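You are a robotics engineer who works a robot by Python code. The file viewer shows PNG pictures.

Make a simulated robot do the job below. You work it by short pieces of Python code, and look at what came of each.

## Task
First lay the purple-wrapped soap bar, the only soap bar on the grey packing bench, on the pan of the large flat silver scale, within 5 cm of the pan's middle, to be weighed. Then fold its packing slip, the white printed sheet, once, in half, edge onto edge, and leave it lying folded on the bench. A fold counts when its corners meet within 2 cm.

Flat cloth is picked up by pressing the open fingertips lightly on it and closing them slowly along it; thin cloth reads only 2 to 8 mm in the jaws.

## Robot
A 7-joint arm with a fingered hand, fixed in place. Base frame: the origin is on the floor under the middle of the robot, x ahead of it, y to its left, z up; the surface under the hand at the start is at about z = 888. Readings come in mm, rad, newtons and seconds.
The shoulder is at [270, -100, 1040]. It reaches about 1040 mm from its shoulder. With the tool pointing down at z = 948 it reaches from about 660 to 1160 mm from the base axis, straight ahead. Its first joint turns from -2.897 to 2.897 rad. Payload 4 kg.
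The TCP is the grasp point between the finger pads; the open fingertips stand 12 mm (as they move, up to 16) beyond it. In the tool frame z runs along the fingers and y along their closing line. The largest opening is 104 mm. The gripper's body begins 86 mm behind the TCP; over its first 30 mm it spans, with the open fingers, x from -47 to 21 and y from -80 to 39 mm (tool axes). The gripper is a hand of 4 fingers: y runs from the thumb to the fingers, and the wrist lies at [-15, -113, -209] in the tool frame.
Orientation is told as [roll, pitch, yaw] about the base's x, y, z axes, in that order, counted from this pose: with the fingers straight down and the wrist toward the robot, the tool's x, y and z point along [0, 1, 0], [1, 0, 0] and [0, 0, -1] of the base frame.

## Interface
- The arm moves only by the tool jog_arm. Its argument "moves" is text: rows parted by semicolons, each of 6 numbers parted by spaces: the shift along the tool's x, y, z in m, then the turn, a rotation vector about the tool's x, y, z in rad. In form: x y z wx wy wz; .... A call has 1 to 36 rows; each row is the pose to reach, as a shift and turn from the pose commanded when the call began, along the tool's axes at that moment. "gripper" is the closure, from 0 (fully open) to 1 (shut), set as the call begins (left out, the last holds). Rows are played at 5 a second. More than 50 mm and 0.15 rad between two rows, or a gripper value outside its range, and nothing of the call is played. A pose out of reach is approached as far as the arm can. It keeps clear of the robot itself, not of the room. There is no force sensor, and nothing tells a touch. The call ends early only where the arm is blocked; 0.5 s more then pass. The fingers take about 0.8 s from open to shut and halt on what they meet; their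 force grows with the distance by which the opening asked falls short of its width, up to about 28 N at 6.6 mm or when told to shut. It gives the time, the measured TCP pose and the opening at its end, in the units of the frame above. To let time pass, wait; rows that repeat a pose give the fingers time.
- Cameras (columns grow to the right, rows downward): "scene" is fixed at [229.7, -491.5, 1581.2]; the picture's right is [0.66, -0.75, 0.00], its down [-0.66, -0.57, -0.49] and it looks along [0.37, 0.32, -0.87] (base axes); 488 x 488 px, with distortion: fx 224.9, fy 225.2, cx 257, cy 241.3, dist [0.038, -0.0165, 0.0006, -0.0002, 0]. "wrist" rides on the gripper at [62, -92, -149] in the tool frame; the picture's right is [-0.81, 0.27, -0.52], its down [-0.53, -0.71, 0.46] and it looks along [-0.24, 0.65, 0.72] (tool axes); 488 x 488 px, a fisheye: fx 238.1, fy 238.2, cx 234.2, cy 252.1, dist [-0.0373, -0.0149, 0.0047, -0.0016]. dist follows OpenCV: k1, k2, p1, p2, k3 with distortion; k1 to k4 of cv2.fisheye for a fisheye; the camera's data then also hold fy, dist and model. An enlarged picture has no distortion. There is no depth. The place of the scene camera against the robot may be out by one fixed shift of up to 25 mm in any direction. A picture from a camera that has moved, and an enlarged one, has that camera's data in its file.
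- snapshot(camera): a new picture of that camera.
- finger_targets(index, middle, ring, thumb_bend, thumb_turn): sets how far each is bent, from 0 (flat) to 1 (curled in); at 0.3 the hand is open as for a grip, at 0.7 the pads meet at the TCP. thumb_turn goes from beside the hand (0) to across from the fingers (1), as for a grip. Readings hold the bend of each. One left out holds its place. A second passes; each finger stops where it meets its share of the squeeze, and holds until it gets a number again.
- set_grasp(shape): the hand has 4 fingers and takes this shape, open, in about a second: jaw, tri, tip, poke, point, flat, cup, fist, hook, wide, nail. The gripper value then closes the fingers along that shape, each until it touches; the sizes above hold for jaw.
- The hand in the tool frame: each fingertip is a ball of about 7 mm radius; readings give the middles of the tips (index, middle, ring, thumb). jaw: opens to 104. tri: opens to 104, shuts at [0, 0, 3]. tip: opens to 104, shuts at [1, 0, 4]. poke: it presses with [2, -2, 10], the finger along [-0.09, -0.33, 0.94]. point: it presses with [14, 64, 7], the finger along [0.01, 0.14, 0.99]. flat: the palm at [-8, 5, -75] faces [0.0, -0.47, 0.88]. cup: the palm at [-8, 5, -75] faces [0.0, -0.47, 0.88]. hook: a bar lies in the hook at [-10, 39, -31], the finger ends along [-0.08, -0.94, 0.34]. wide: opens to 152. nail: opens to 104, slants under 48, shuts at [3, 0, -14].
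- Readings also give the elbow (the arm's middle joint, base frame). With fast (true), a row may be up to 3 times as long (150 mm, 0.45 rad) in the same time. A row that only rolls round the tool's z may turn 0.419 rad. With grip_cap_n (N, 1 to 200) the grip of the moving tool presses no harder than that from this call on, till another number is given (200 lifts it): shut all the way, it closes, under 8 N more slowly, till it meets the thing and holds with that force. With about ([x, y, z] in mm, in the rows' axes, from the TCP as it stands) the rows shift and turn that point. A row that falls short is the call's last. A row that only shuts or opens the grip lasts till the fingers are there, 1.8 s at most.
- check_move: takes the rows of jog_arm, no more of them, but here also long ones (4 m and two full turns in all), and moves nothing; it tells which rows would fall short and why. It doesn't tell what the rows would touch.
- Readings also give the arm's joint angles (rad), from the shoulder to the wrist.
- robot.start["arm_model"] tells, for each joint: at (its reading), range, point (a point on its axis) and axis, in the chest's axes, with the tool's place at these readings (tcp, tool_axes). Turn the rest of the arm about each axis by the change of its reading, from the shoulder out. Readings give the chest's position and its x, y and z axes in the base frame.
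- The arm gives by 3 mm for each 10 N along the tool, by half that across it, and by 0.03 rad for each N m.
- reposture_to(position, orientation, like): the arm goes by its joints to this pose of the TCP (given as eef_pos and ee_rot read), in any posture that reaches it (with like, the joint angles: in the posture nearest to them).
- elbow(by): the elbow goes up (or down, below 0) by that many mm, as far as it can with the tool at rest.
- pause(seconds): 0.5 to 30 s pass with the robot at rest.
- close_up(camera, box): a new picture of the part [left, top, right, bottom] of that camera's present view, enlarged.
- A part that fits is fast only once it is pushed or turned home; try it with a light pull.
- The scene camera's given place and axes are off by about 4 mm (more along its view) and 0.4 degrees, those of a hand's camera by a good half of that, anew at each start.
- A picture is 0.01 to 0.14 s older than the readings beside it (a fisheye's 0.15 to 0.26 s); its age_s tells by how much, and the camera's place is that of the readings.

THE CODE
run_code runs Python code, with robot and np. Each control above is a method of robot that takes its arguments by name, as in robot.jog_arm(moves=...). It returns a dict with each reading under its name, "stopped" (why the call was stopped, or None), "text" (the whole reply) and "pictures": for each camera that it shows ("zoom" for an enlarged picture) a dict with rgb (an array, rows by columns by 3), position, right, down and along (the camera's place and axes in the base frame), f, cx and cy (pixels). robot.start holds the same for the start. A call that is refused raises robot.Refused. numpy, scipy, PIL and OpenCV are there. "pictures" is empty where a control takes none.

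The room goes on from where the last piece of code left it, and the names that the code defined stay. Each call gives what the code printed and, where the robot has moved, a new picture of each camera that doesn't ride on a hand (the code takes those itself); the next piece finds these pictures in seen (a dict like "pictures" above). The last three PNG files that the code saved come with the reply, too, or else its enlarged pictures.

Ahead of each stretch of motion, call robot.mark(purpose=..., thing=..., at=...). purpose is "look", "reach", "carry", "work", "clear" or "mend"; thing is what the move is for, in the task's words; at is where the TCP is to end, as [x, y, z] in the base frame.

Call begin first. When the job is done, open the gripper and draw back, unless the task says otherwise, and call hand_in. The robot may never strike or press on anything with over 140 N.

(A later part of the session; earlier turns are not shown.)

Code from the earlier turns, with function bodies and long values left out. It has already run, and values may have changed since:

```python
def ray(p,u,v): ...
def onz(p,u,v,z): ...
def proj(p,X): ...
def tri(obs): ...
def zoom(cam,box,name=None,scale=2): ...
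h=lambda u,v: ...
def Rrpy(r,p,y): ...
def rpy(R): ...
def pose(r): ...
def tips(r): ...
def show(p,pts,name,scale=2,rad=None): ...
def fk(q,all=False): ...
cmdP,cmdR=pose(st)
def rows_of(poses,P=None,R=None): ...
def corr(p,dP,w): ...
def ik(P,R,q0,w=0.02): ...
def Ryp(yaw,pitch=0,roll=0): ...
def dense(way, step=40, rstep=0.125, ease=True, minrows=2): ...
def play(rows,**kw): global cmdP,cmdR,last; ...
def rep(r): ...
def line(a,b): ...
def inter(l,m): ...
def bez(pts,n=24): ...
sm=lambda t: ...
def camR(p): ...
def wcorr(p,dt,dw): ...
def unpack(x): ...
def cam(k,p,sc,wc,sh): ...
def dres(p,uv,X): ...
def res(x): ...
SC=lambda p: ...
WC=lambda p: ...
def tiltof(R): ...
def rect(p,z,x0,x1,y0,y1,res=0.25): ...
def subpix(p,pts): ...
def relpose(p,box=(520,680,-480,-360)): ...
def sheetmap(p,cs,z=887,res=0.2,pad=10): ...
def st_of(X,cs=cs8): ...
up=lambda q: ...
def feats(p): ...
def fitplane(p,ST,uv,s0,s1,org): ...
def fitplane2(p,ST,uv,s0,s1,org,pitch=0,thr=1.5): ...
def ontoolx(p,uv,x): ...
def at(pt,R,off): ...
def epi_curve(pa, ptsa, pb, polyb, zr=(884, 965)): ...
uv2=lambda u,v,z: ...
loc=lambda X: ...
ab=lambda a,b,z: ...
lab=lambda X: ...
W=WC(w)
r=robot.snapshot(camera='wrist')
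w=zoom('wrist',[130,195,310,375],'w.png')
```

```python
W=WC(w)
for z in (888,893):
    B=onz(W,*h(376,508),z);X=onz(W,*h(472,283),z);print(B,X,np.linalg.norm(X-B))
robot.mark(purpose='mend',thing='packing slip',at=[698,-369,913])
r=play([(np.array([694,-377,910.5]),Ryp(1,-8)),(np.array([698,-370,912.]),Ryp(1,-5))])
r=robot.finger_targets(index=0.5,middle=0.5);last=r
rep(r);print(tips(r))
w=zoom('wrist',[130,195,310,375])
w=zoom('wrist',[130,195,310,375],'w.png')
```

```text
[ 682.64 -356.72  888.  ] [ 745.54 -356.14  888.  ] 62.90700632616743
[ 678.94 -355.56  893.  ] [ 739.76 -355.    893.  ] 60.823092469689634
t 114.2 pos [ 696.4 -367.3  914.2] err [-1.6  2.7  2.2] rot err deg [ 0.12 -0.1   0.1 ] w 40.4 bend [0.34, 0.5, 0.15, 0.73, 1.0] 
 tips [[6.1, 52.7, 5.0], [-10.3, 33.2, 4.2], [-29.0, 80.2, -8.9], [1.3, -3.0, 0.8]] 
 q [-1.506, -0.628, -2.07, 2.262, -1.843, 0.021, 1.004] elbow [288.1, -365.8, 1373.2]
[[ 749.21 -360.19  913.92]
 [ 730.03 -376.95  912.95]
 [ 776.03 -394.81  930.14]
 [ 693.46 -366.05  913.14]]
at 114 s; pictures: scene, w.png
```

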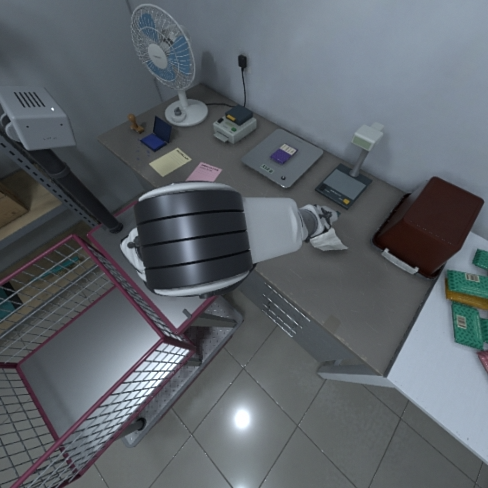

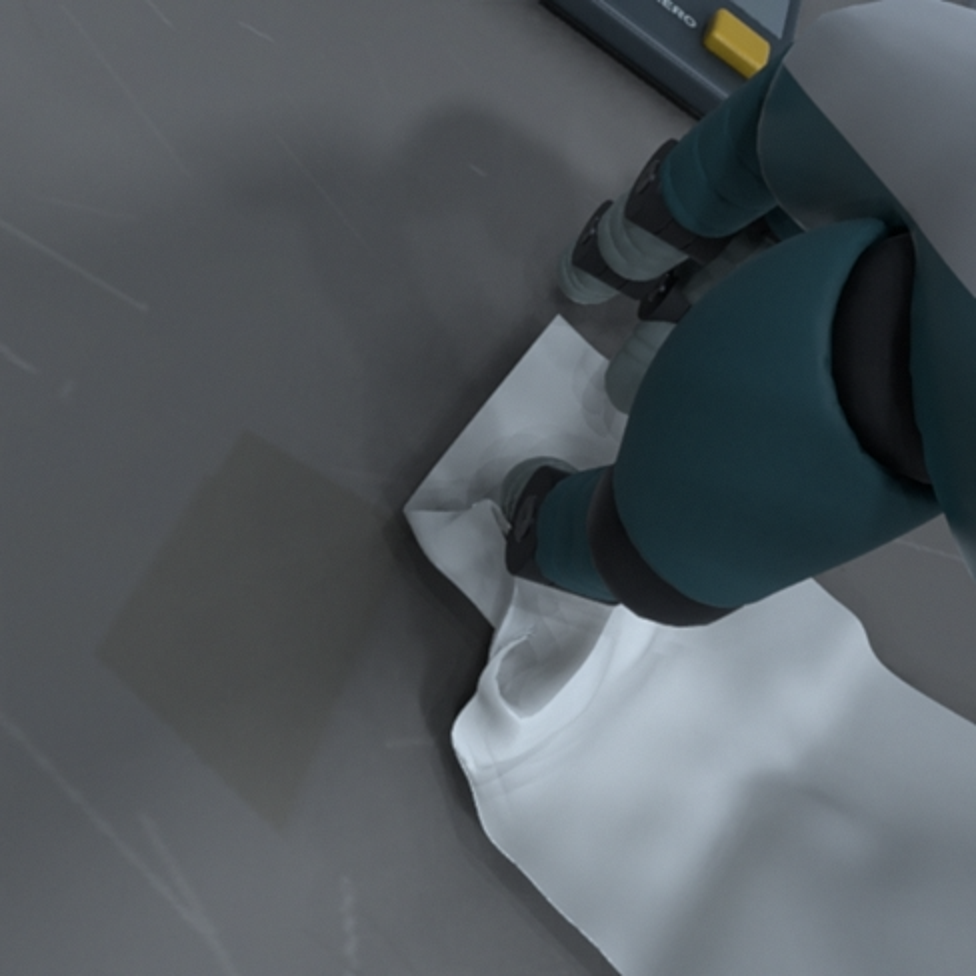

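```python
print(last['text'])
r=robot.finger_targets(index=0.52);last=r
rep(r);print(tips(r))
w=zoom('wrist',[130,195,310,375])
w=zoom('wrist',[130,195,310,375],'w.png')
w0=zoom('wrist',[190,245,280,335],'w0.png')
s=zoom('scene',[295,200,355,260],'s.png')
```

```text
t: 114.2
eef_pos: [696.4, -367.3, 914.2]
ee_rot: [0.002, -0.089, 0.019]
width: 40.4
shape: fingers
bend: [0.34, 0.5, 0.15, 0.73, 1.0]
fingertips: [[6.1, 52.7, 5.0], [-10.3, 33.2, 4.2], [-29.0, 80.2, -8.9], [1.3, -3.0, 0.8]]
joint angles: [-1.506, -0.628, -2.07, 2.262, -1.843, 0.021, 1.004]
elbow: [288.1, -365.8, 1373.2]
chest position: [270.5, -1.5, 1038.4]
chest axes: [[1.0, 0.0, -0.0015], [0.0, 1.0, 0.0018], [0.0015, -0.0018, 1.0]]
t 115.5 pos [ 696.4 -367.3  914.2] err [-1.6  2.7  2.2] rot err deg [ 0.12 -0.1   0.1 ] w 33.8 bend [0.39, 0.5, 0.15, 0.73, 1.0] 
 tips [[6.0, 45.2, 6.8], [-10.3, 33.2, 4.2], [-29.0, 80.2, -8.9], [1.3, -3.0, 0.8]] 
 q [-1.506, -0.628, -2.07, 2.262, -1.843, 0.021, 1.004] elbow [288.1, -365.8, 1373.2]
[[ 741.9  -360.42  911.46]
 [ 730.03 -376.95  912.95]
 [ 776.03 -394.81  930.14]
 [ 693.46 -366.05  913.14]]
at 115 s; pictures: scene, w.png, w0.png, s.png
```

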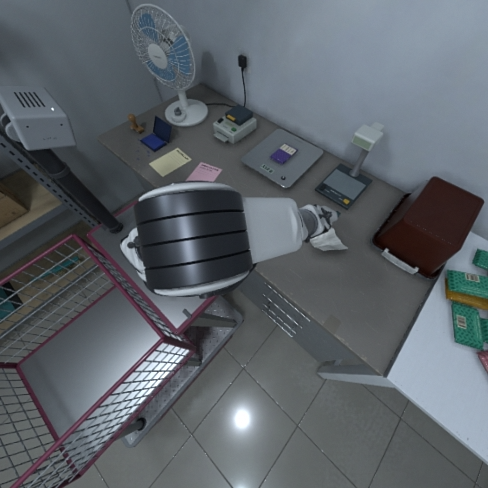

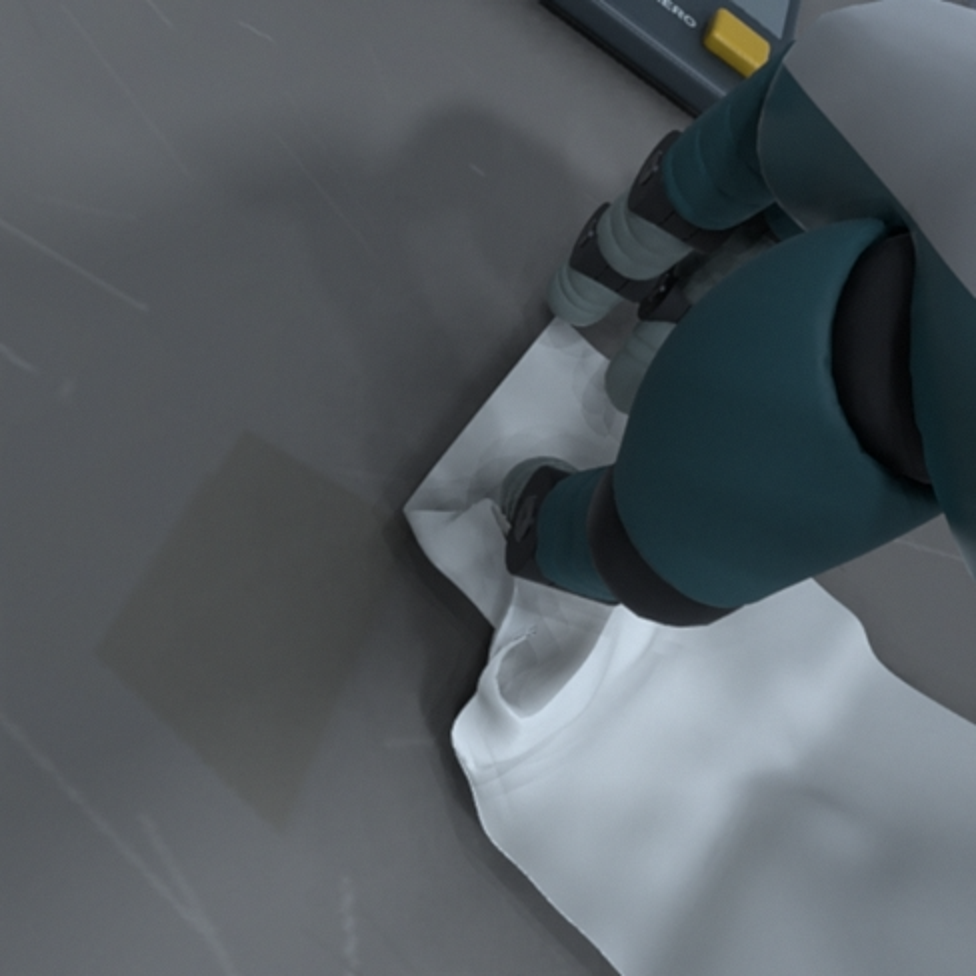

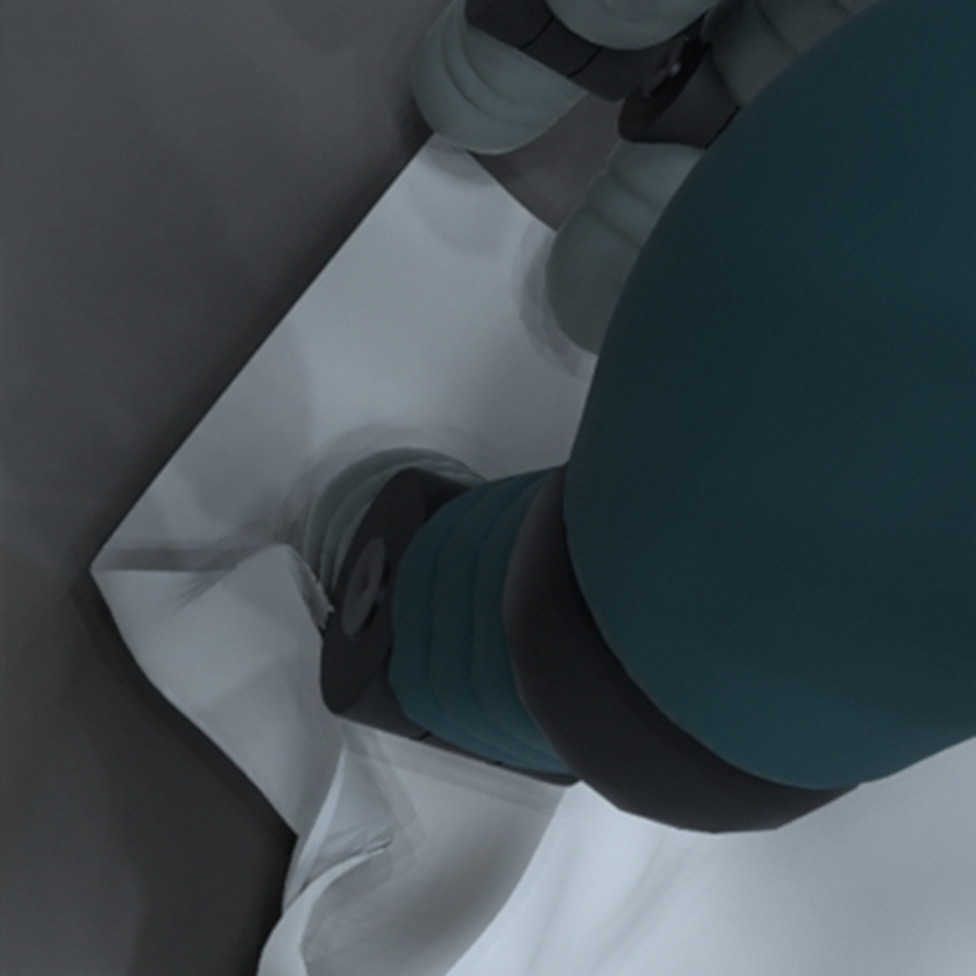

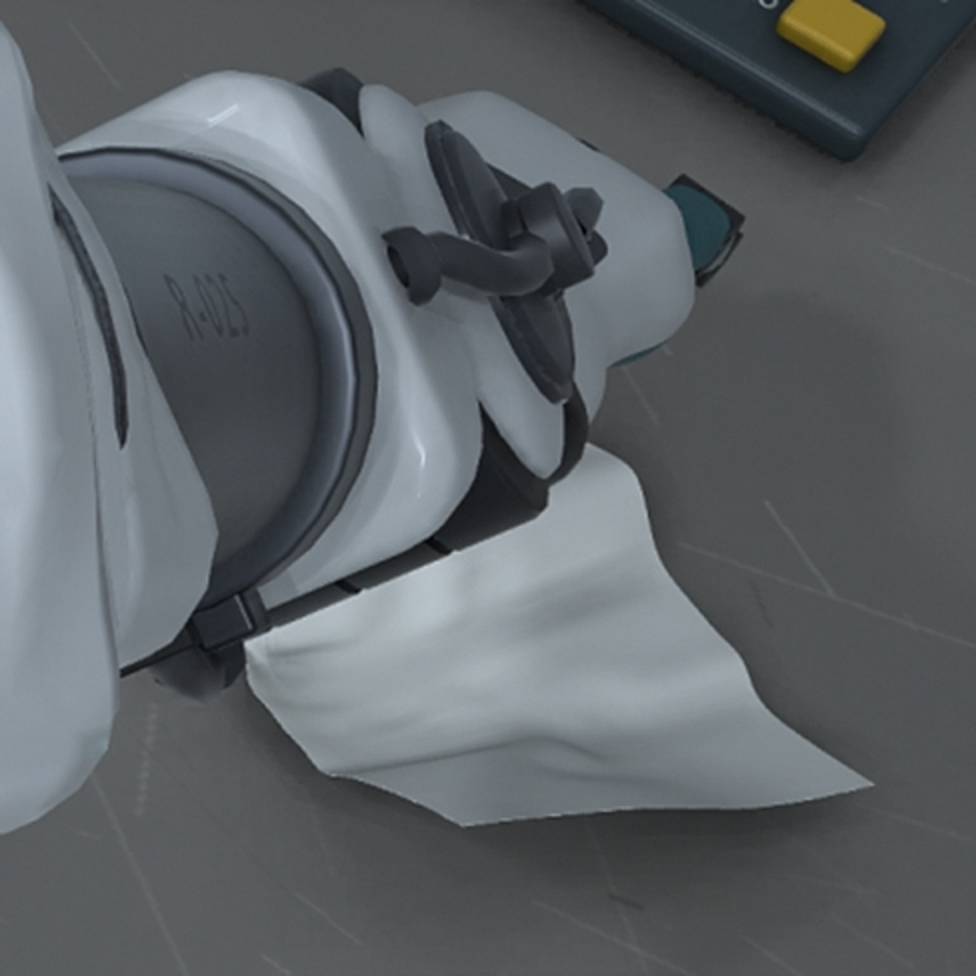

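```python
W=WC(w);W0=WC(w0);S=SC(s)
for z in (888,893,898,903):
    B=onz(W0,*h(91,568),z);X=onz(W,*h(558,316),z);print(B,X,np.linalg.norm(X-B),np.degrees(np.arctan2(*(X-B)[1::-1])))
for nm,uv in dict(eartip=(287,545),kink=(390,848),earbase=(298,838)).items():
    print(nm,[onz(W0,*h(*uv),z).round(1).tolist() for z in (890,905,920,930)])
print(tri([(W,*h(812,580)),(S,*h(637,475))]))
print(tri([(W,*h(866,635)),(S,*h(745,662))]))
print(tri([(W,*h(490,838)),(S,*h(247,680))]))
w1=zoom('wrist',[205,280,255,330],'w1.png')
w2=zoom('wrist',[170,230,400,460],'w2.png')
```

```text
[ 694.9  -351.55  888.  ] [ 758.46 -366.23  888.  ] 65.23343686553375 -13.005835747325134
[ 691.75 -350.31  893.  ] [ 753.41 -364.55  893.  ] 63.27846548018015 -13.005835747325147
[ 688.61 -349.06  898.  ] [ 748.36 -362.86  898.  ] 61.32349409482644 -13.005835747325134
[ 685.46 -347.82  903.  ] [ 743.31 -361.18  903.  ] 59.36852270947273 -13.005835747325174
eartip [[705.1, -365.8, 890.0], [694.7, -360.7, 905.0], [684.2, -355.6, 920.0], [677.2, -352.2, 930.0]]
kink [[685.5, -382.9, 890.0], [676.8, -376.2, 905.0], [668.1, -369.6, 920.0], [662.3, -365.2, 930.0]]
earbase [[682.2, -375.1, 890.0], [673.8, -369.2, 905.0], [665.4, -363.3, 920.0], [659.8, -359.3, 930.0]]
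(array([ 713.36, -418.2 ,  926.23]), [np.float64(10.046968676715565), np.float64(10.046968676715577)])
(array([ 722.51, -455.33,  895.69]), [np.float64(0.7951865101949541), np.float64(0.795186510194914)])
(array([ 645.99, -379.86,  902.17]), [np.float64(0.005893899796958738), np.float64(0.0058938997968869256)])
at 115 s; pictures: w1.png, w2.png
```

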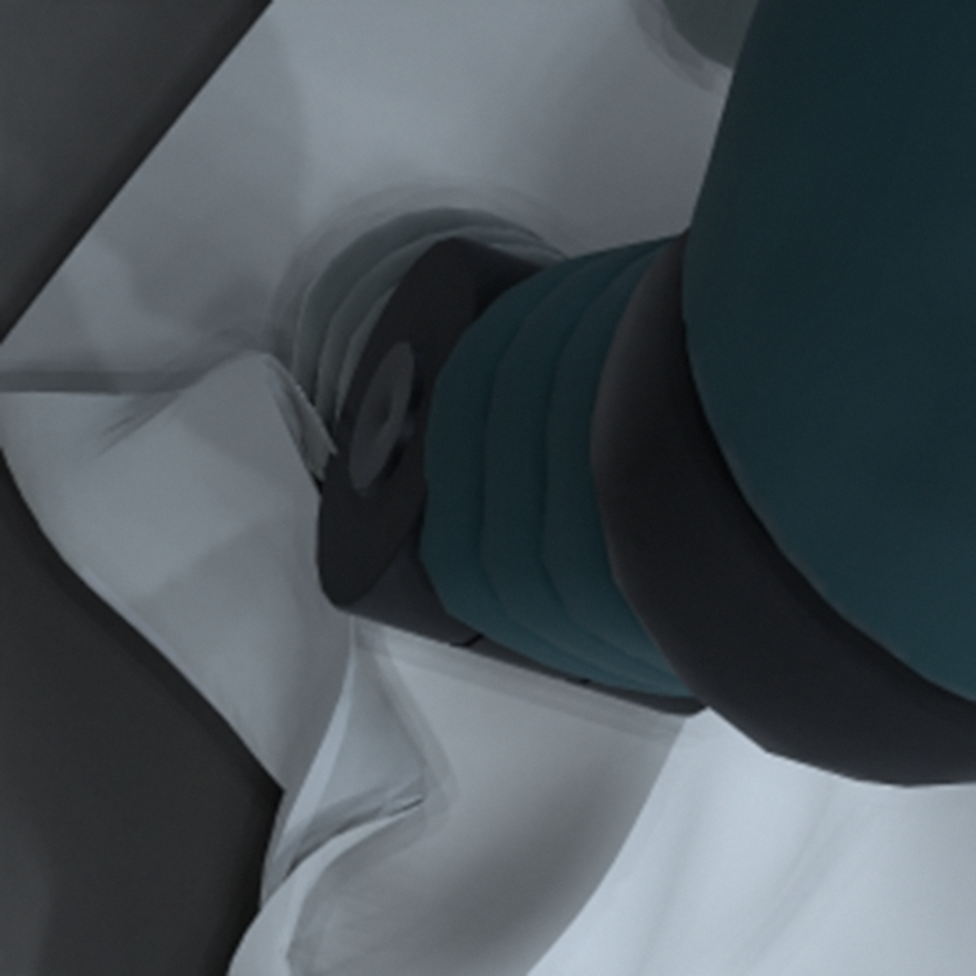

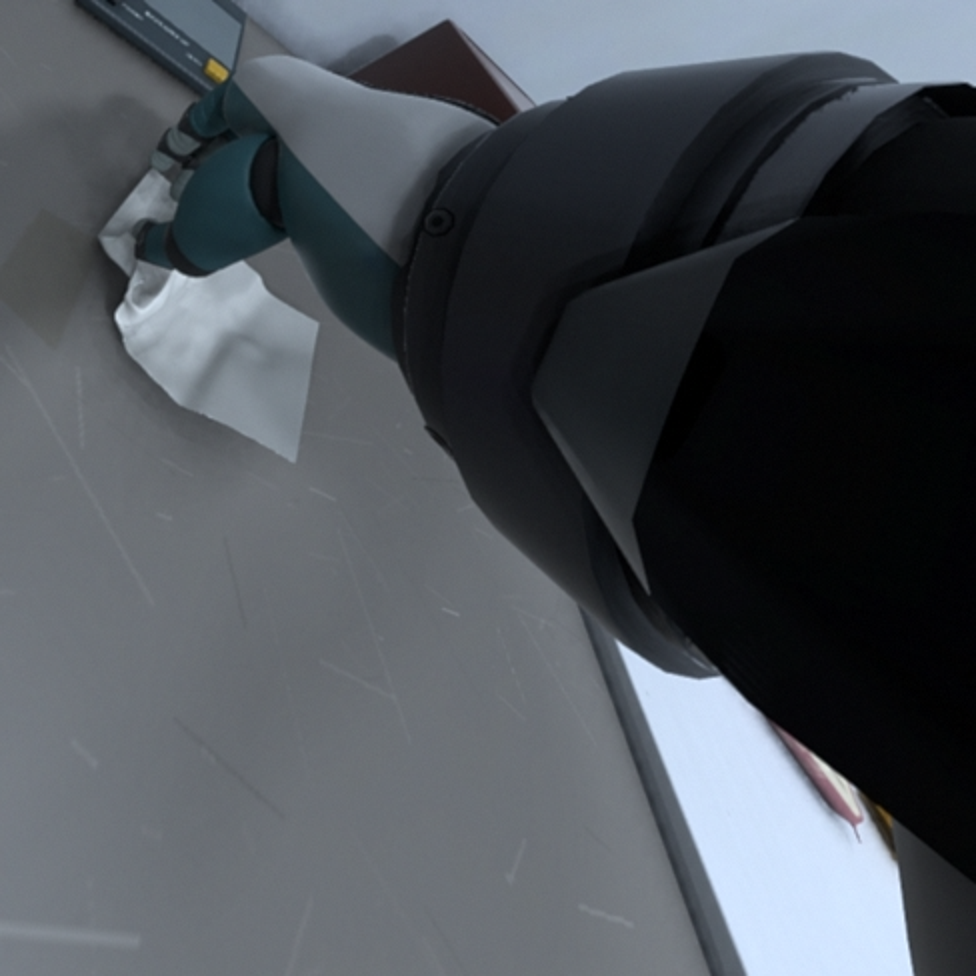

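```python
th=np.array([1.3,-3,0.8])
robot.mark(purpose='mend',thing='packing slip',at=[698,-368,900])
pt0=cmdP+cmdR@th;print(pt0)
way=[at(pt0+[0.5,0.5,0],Ryp(-4,-3,1.5),th),at(pt0+[1,1,-1],Ryp(-9,-1,3),th),at(pt0+[1.5,1.5,-4],Ryp(-13,0.5,4),th),
     at(pt0+[1.5,1.5,-9],Ryp(-13,1,4),th),at(pt0+[1.5,1.5,-14],Ryp(-13,1,4),th),at(pt0+[1.5,1.5,-18],Ryp(-13,1,4),th)]
print(way[-1][0]);print(robot.check_move(moves=rows_of(way))['text'])
r=play(way);rep(r);print(tips(r))
w=zoom('wrist',[130,195,310,375])
w=zoom('wrist',[130,195,310,375],'w.png')
w0=zoom('wrist',[190,255,280,345],'w0.png')
```

```text
[ 695.06 -368.75  910.94]
[ 699.19 -369.25  893.6 ]
every row is in reach
fingertips at the last pose, as now bent (base frame): [[744.0, -372.0, 889.0], [728.0, -386.0, 890.0], [770.0, -415.0, 901.0], [696.0, -366.0, 894.0]]
t 117.2 pos [ 700.5 -368.5  898.3] err [1.31 0.75 4.7 ] rot err deg [-0.46 -0.51  0.11] w 19.3 bend [0.52, 0.52, 0.15, 0.73, 1.0] 
 tips [[5.8, 30.5, 4.4], [-10.7, 32.4, 2.6], [-29.0, 80.2, -8.9], [1.3, -3.0, 0.8]] 
 q [-1.571, -0.648, -2.075, 2.25, -1.763, 0.199, 1.187] elbow [302.1, -372.2, 1368.0]
[[ 731.56 -369.38  894.07]
 [ 729.71 -385.97  894.79]
 [ 772.14 -415.17  904.77]
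 [ 697.87 -366.52  897.61]]
at 117 s; pictures: scene, w.png, w0.png
```

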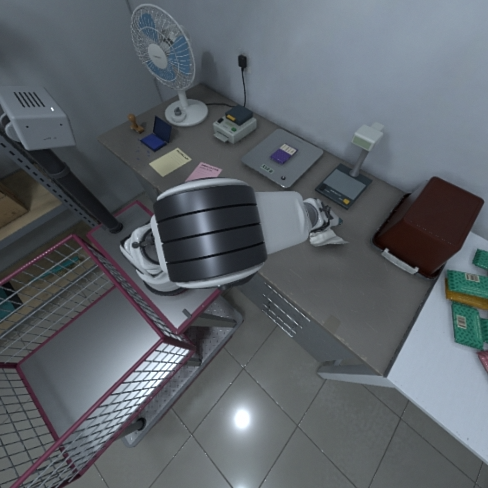

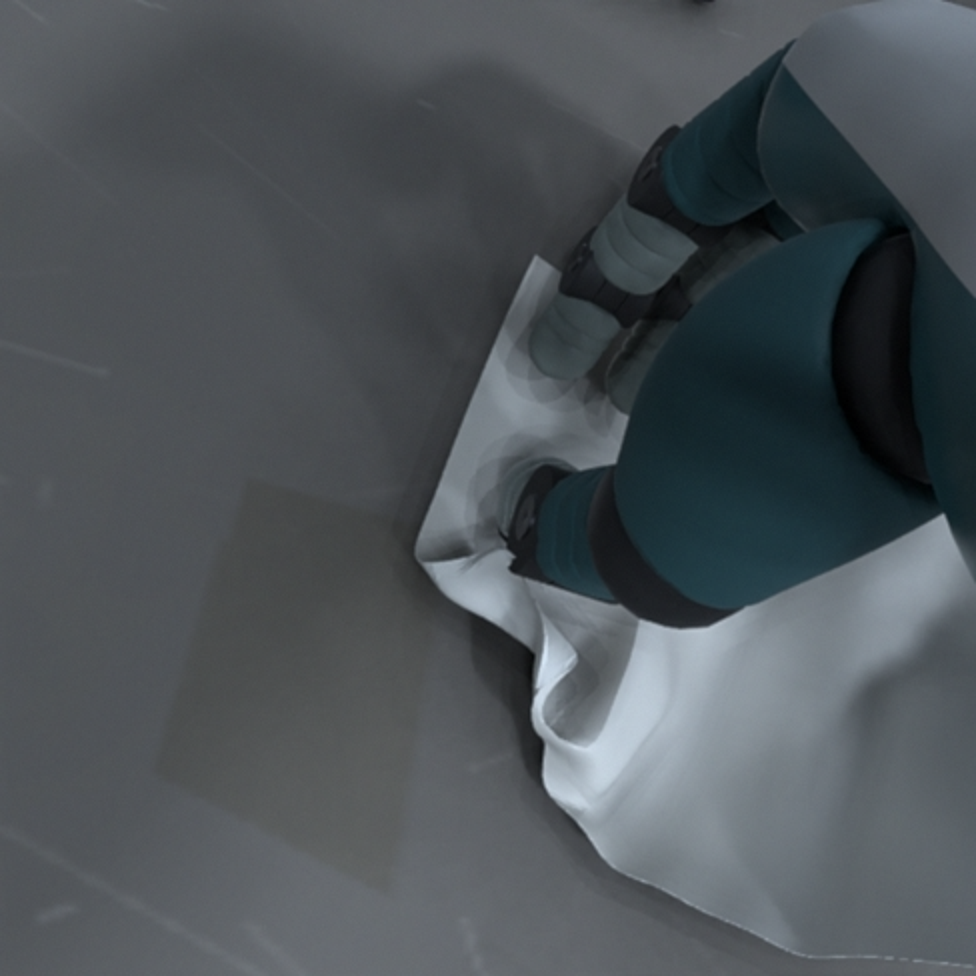

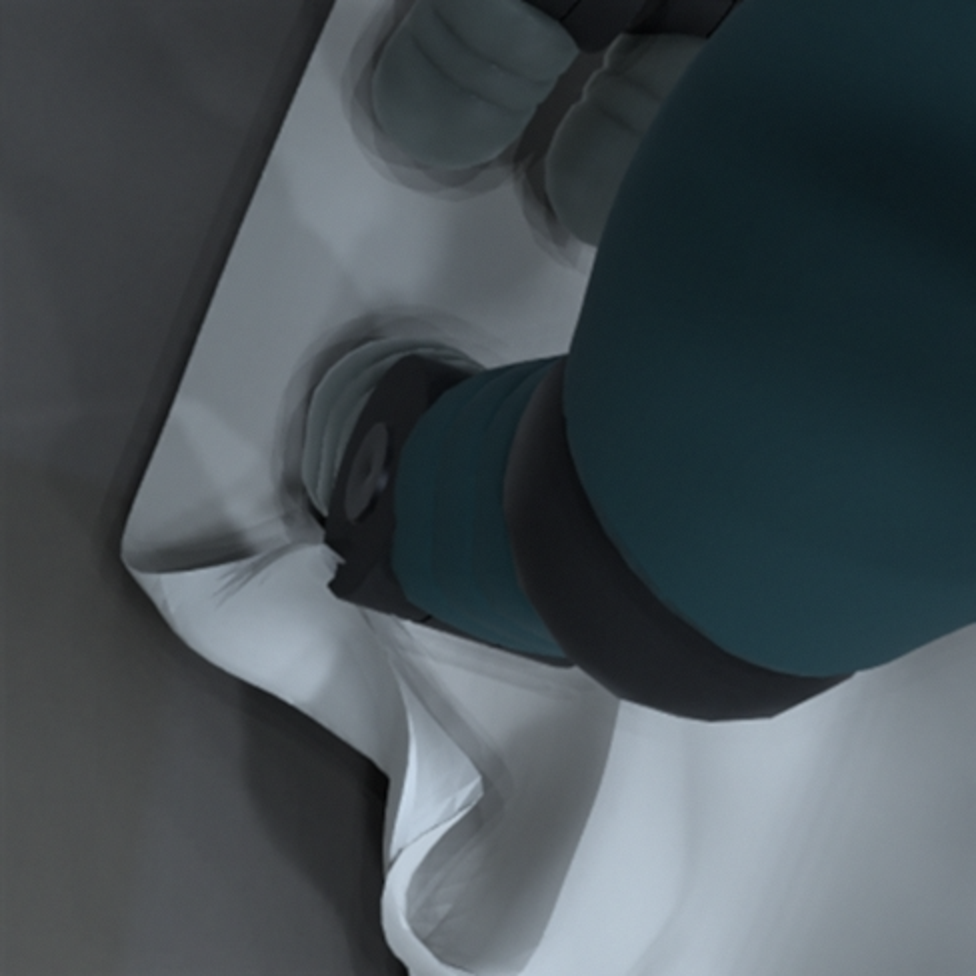

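```python
robot.mark(purpose='mend',thing='packing slip',at=[700,-368,898])
pad=np.array([-2.5,31.5,3.5]);pt=cmdP+cmdR@pad
r=play([at(pt+[0,0,-3],Ryp(-13,2,4),pad),at(pt+[0,0,-5.5],Ryp(-13,3,4),pad)]);rep(r);print(tips(r))
r=robot.finger_targets(thumb_bend=0.55);last=r
rep(r);print(tips(r))
w=zoom('wrist',[130,215,310,395])
w=zoom('wrist',[130,215,310,395],'w.png')
w0=zoom('wrist',[180,265,280,365],'w0.png')
```

```text
t 118.3 pos [ 701.6 -368.9  900.6] err [ 2.25  0.38 11.41] rot err deg [-0.44 -1.45  0.46] w 18.8 bend [0.53, 0.53, 0.15, 0.72, 1.0] 
 tips [[5.8, 30.5, 4.4], [-10.8, 31.2, 2.0], [-29.0, 80.2, -8.9], [1.3, -3.0, 0.8]] 
 q [-1.571, -0.665, -2.059, 2.231, -1.597, 0.223, 1.019] elbow [304.4, -376.5, 1365.4]
[[ 732.58 -369.56  895.81]
 [ 729.66 -386.05  897.06]
 [ 773.62 -415.19  905.42]
 [ 698.95 -366.93  899.97]]
t 119.3 pos [ 701.1 -368.7  900.6] err [ 1.75  0.58 11.41] rot err deg [-0.26 -1.43  0.39] w 39.9 bend [0.52, 0.52, 0.15, 0.5, 1.0] 
 tips [[5.8, 30.5, 4.4], [-12.2, 30.6, 2.1], [-29.0, 80.2, -8.9], [-0.9, -25.1, 2.3]] 
 q [-1.569, -0.665, -2.059, 2.232, -1.597, 0.22, 1.019] elbow [303.2, -377.8, 1362.1]
[[ 732.08 -369.38  895.8 ]
 [ 728.25 -387.09  896.81]
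 [ 773.07 -415.08  905.25]
 [ 676.39 -363.93  898.92]]
at 120 s; pictures: scene, w.png, w0.png
```

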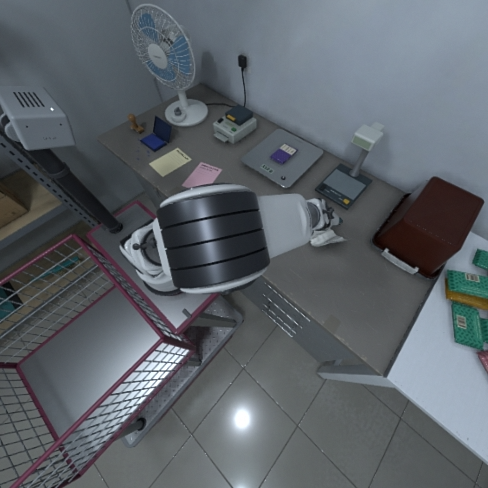

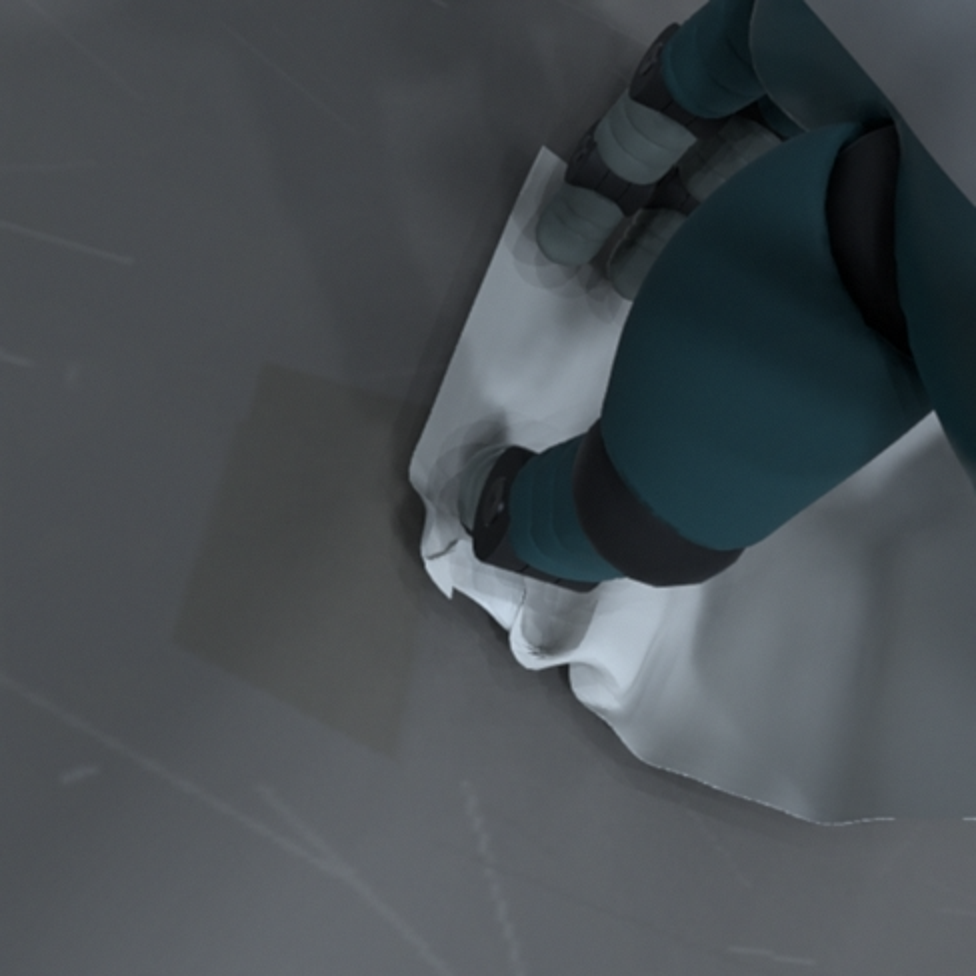

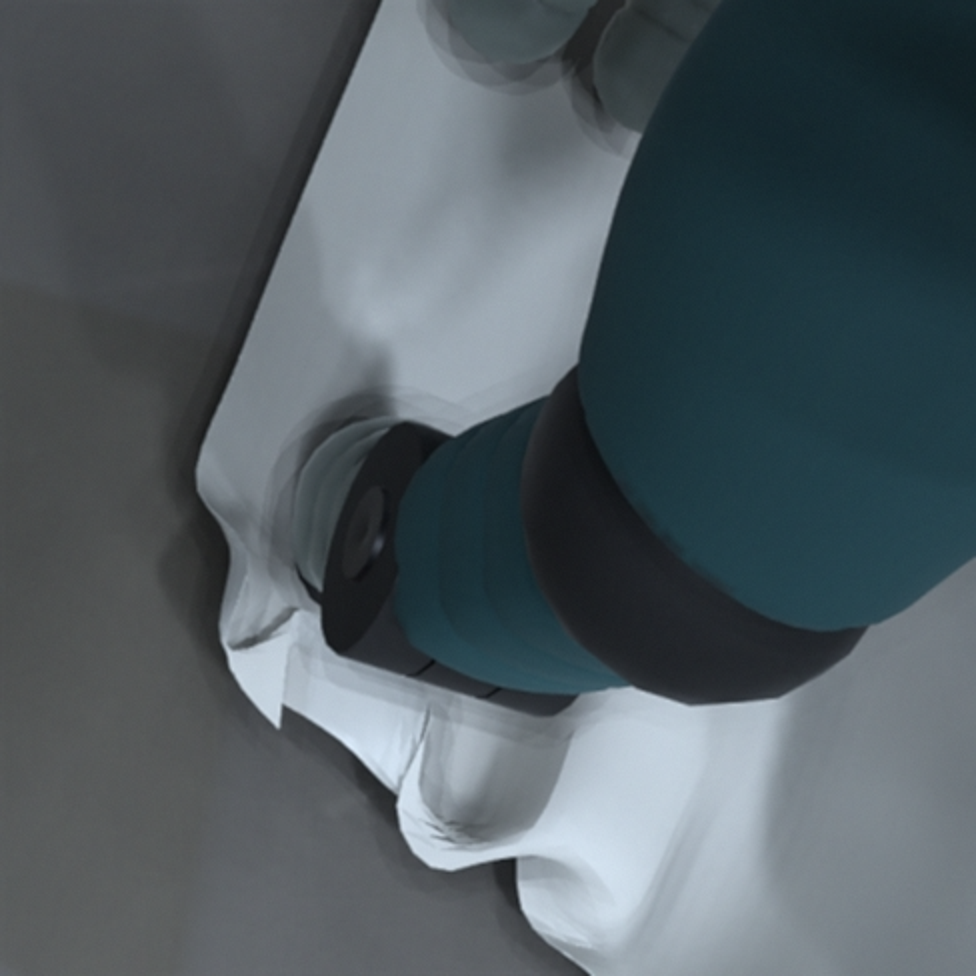

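```python
w1=zoom('wrist',[190,305,245,360],'w1.png')
W0=WC(w0)
for nm,uv in dict(b0=(197,480),b1=(230,560),b2=(222,650),p=(280,725),c=(300,610),k=(428,712),bow=(440,868)).items():
    print(nm,[onz(W0,*h(*uv),z).round(1).tolist() for z in (890,900,910,920)])
print(W0['position'])
r=robot.snapshot(camera='wrist')
s=zoom('scene',[295,200,355,260],'s.png')
```

```text
b0 [[680.4, -348.6, 890.0], [677.1, -345.7, 900.0], [673.8, -342.9, 910.0], [670.5, -340.0, 920.0]]
b1 [[674.6, -352.7, 890.0], [671.6, -349.6, 900.0], [668.7, -346.5, 910.0], [665.8, -343.4, 920.0]]
b2 [[667.4, -353.4, 890.0], [664.9, -350.2, 900.0], [662.4, -347.1, 910.0], [659.9, -343.9, 920.0]]
p [[662.7, -359.3, 890.0], [660.5, -355.8, 900.0], [658.3, -352.3, 910.0], [656.1, -348.8, 920.0]]
c [[671.9, -359.5, 890.0], [669.1, -356.0, 900.0], [666.4, -352.5, 910.0], [663.6, -349.0, 920.0]]
k [[666.2, -372.1, 890.0], [663.7, -367.9, 900.0], [661.3, -363.6, 910.0], [658.9, -359.3, 920.0]]
bow [[654.6, -374.8, 890.0], [652.8, -370.4, 900.0], [651.1, -366.0, 910.0], [649.4, -361.6, 920.0]]
[ 625.78 -300.92 1056.93]
at 120 s; pictures: w1.png, s.png
```

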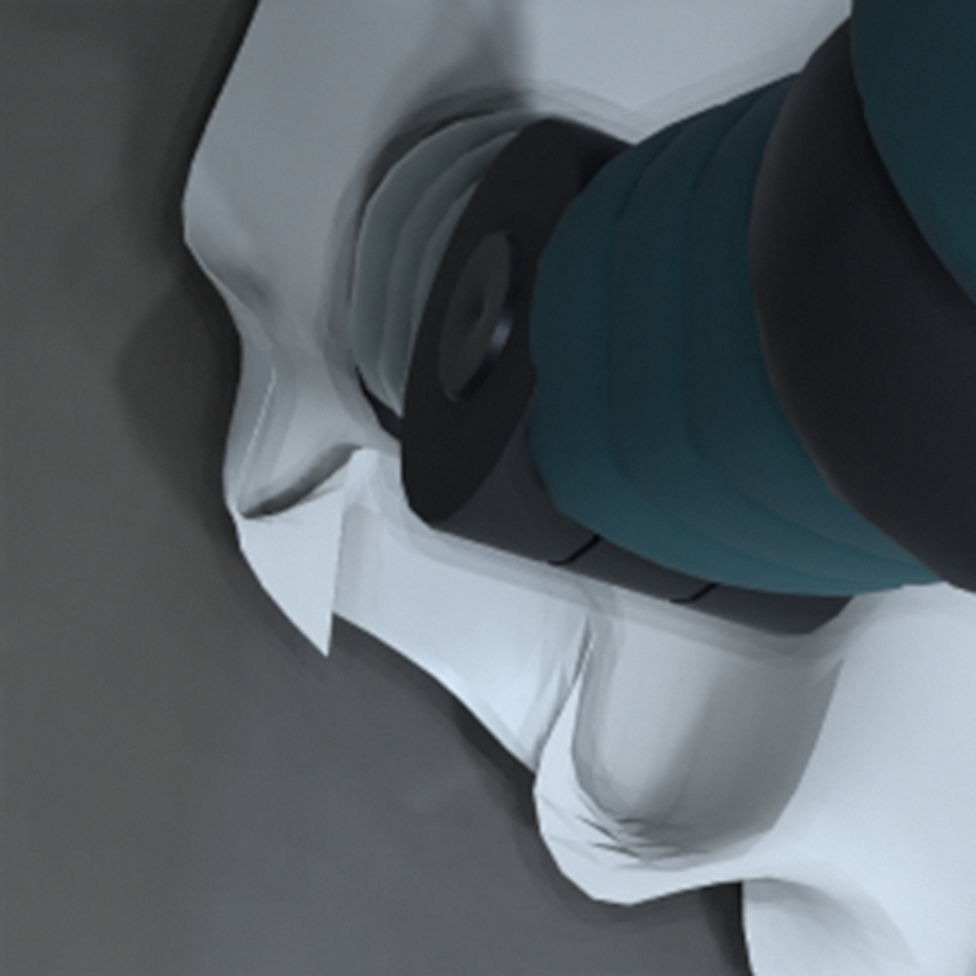

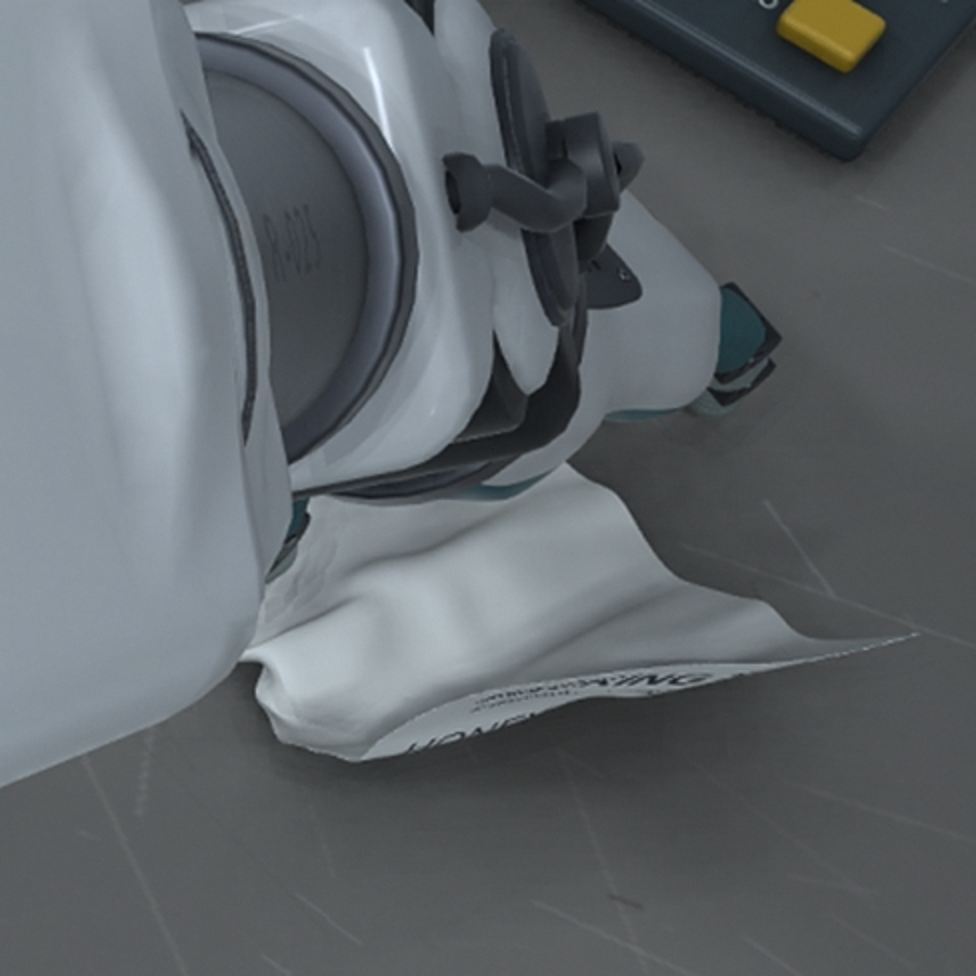

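```python
robot.mark(purpose='mend',thing='packing slip',at=[701,-368,899])
pt=cmdP+cmdR@pad
r=play([at(pt,Ryp(-13,1.8,4),pad)])
r=robot.finger_targets(thumb_bend=0.42,thumb_turn=0.95);last=r
rep(r);print(tips(r))
w=zoom('wrist',[130,215,310,395])
w=zoom('wrist',[130,215,310,395],'w.png')
w0=zoom('wrist',[175,290,255,370],'w0.png')
```

```text
t 121.6 pos [ 701.6 -370.1  899.2] err [ 2.35 -0.84 10.67] rot err deg [-0.61 -1.41 -0.  ] w 60.8 bend [0.53, 0.53, 0.15, 0.42, 0.95] 
 tips [[7.2, 29.5, 3.5], [-8.7, 30.9, 2.7], [-29.0, 80.2, -8.9], [8.0, -45.8, 3.2]] 
 q [-1.545, -0.686, -2.033, 2.246, -1.752, 0.239, 1.157] elbow [295.9, -383.3, 1356.2]
[[ 732.   -369.51  896.03]
 [ 729.78 -385.34  895.79]
 [ 773.13 -416.92  905.8 ]
 [ 658.81 -351.81  896.76]]
at 122 s; pictures: scene, w.png, w0.png
```

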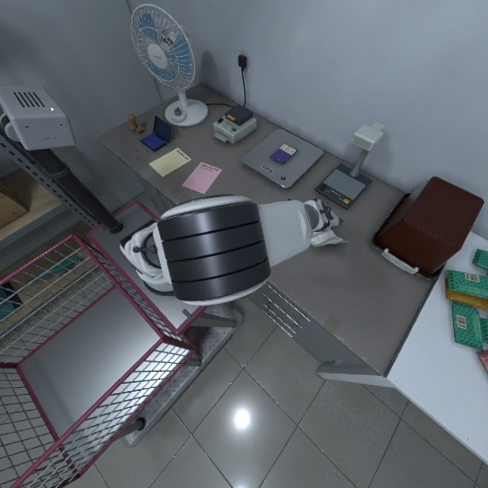

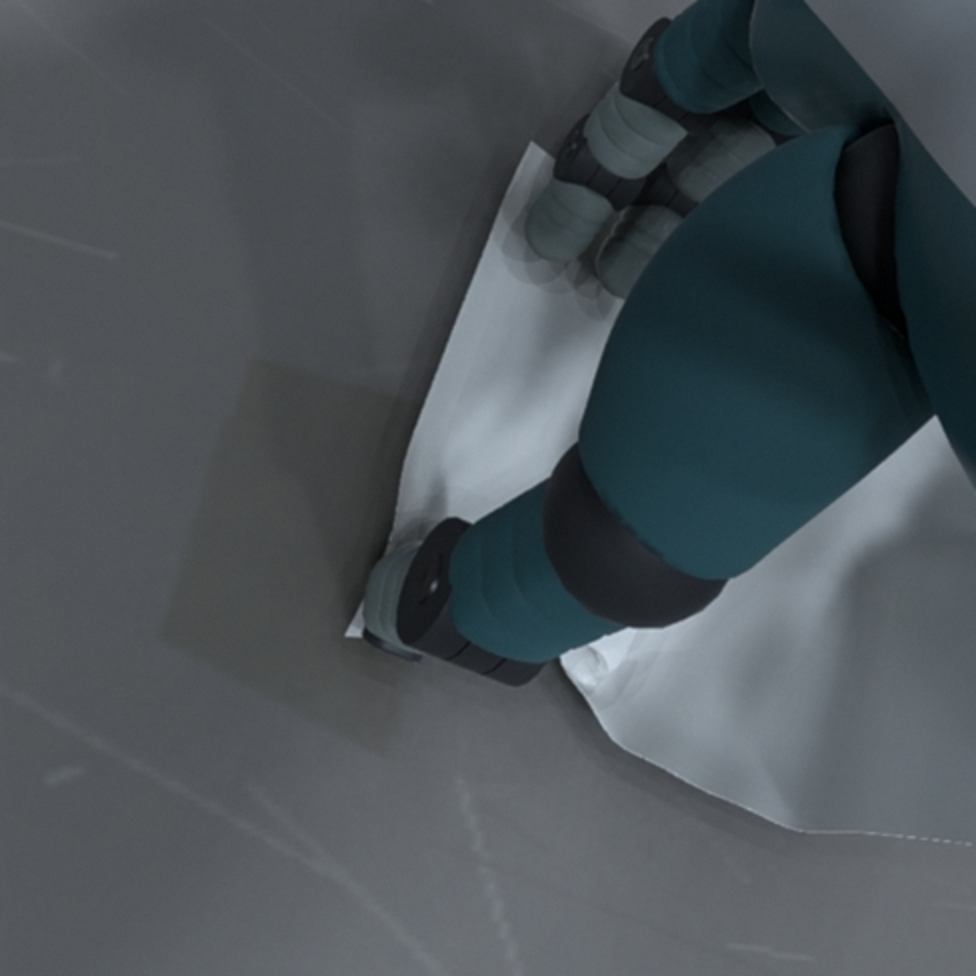

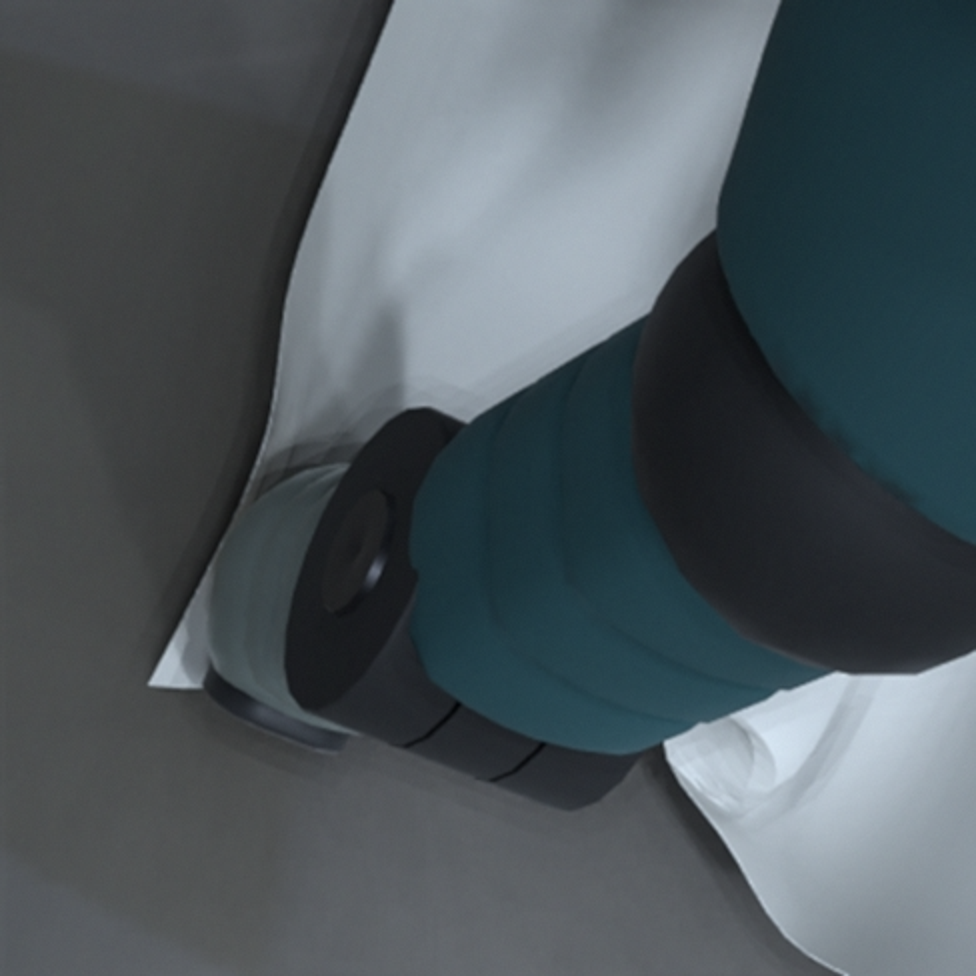

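```python
W=WC(w)
B=onz(W,*h(345,636),888.5);X=onz(W,*h(531,142),889);print(B,X,np.linalg.norm(B-X))
robot.mark(purpose='mend',thing='packing slip',at=[700,-350,965])
P=cmdP.copy()
way=[(P+[0,0,8],cmdR),(P+[0,0,22],cmdR),(P+[0,2,45],Ryp(-17,1,2)),(np.array([700,-355,958]),Ryp(-23,0,0)),(np.array([700,-348,968]),Ryp(-28,0,0))]
print(robot.check_move(moves=rows_of(way))['text'])
r=play(way);rep(r)
w=zoom('wrist',[150,235,310,395])
w=zoom('wrist',[150,235,310,395],'w.png')
s=zoom('scene',[295,200,355,260],'s.png')
```

```text
[ 653.7  -346.39  888.5 ] [ 756.91 -365.98  889.  ] 105.05272431299264
every row is in reach
fingertips at the last pose, as now bent (base frame): [[728.0, -355.0, 966.0], [721.0, -371.0, 967.0], [756.0, -410.0, 979.0], [662.0, -318.0, 966.0]]
t 123.5 pos [ 700.5 -346.5  968.9] err [0.5 1.5 0.9] rot err deg [ 0.23 -0.18  0.1 ] w 61.3 bend [0.52, 0.5, 0.15, 0.42, 0.95] 
 tips [[6.4, 30.6, 3.7], [-10.7, 33.3, 4.0], [-29.0, 80.2, -8.9], [8.4, -44.8, 2.8]] 
 q [-1.602, -0.36, -2.023, 2.288, -1.524, 0.276, 1.356] elbow [309.6, -264.3, 1430.9]
at 124 s; pictures: scene, w.png, s.png
```

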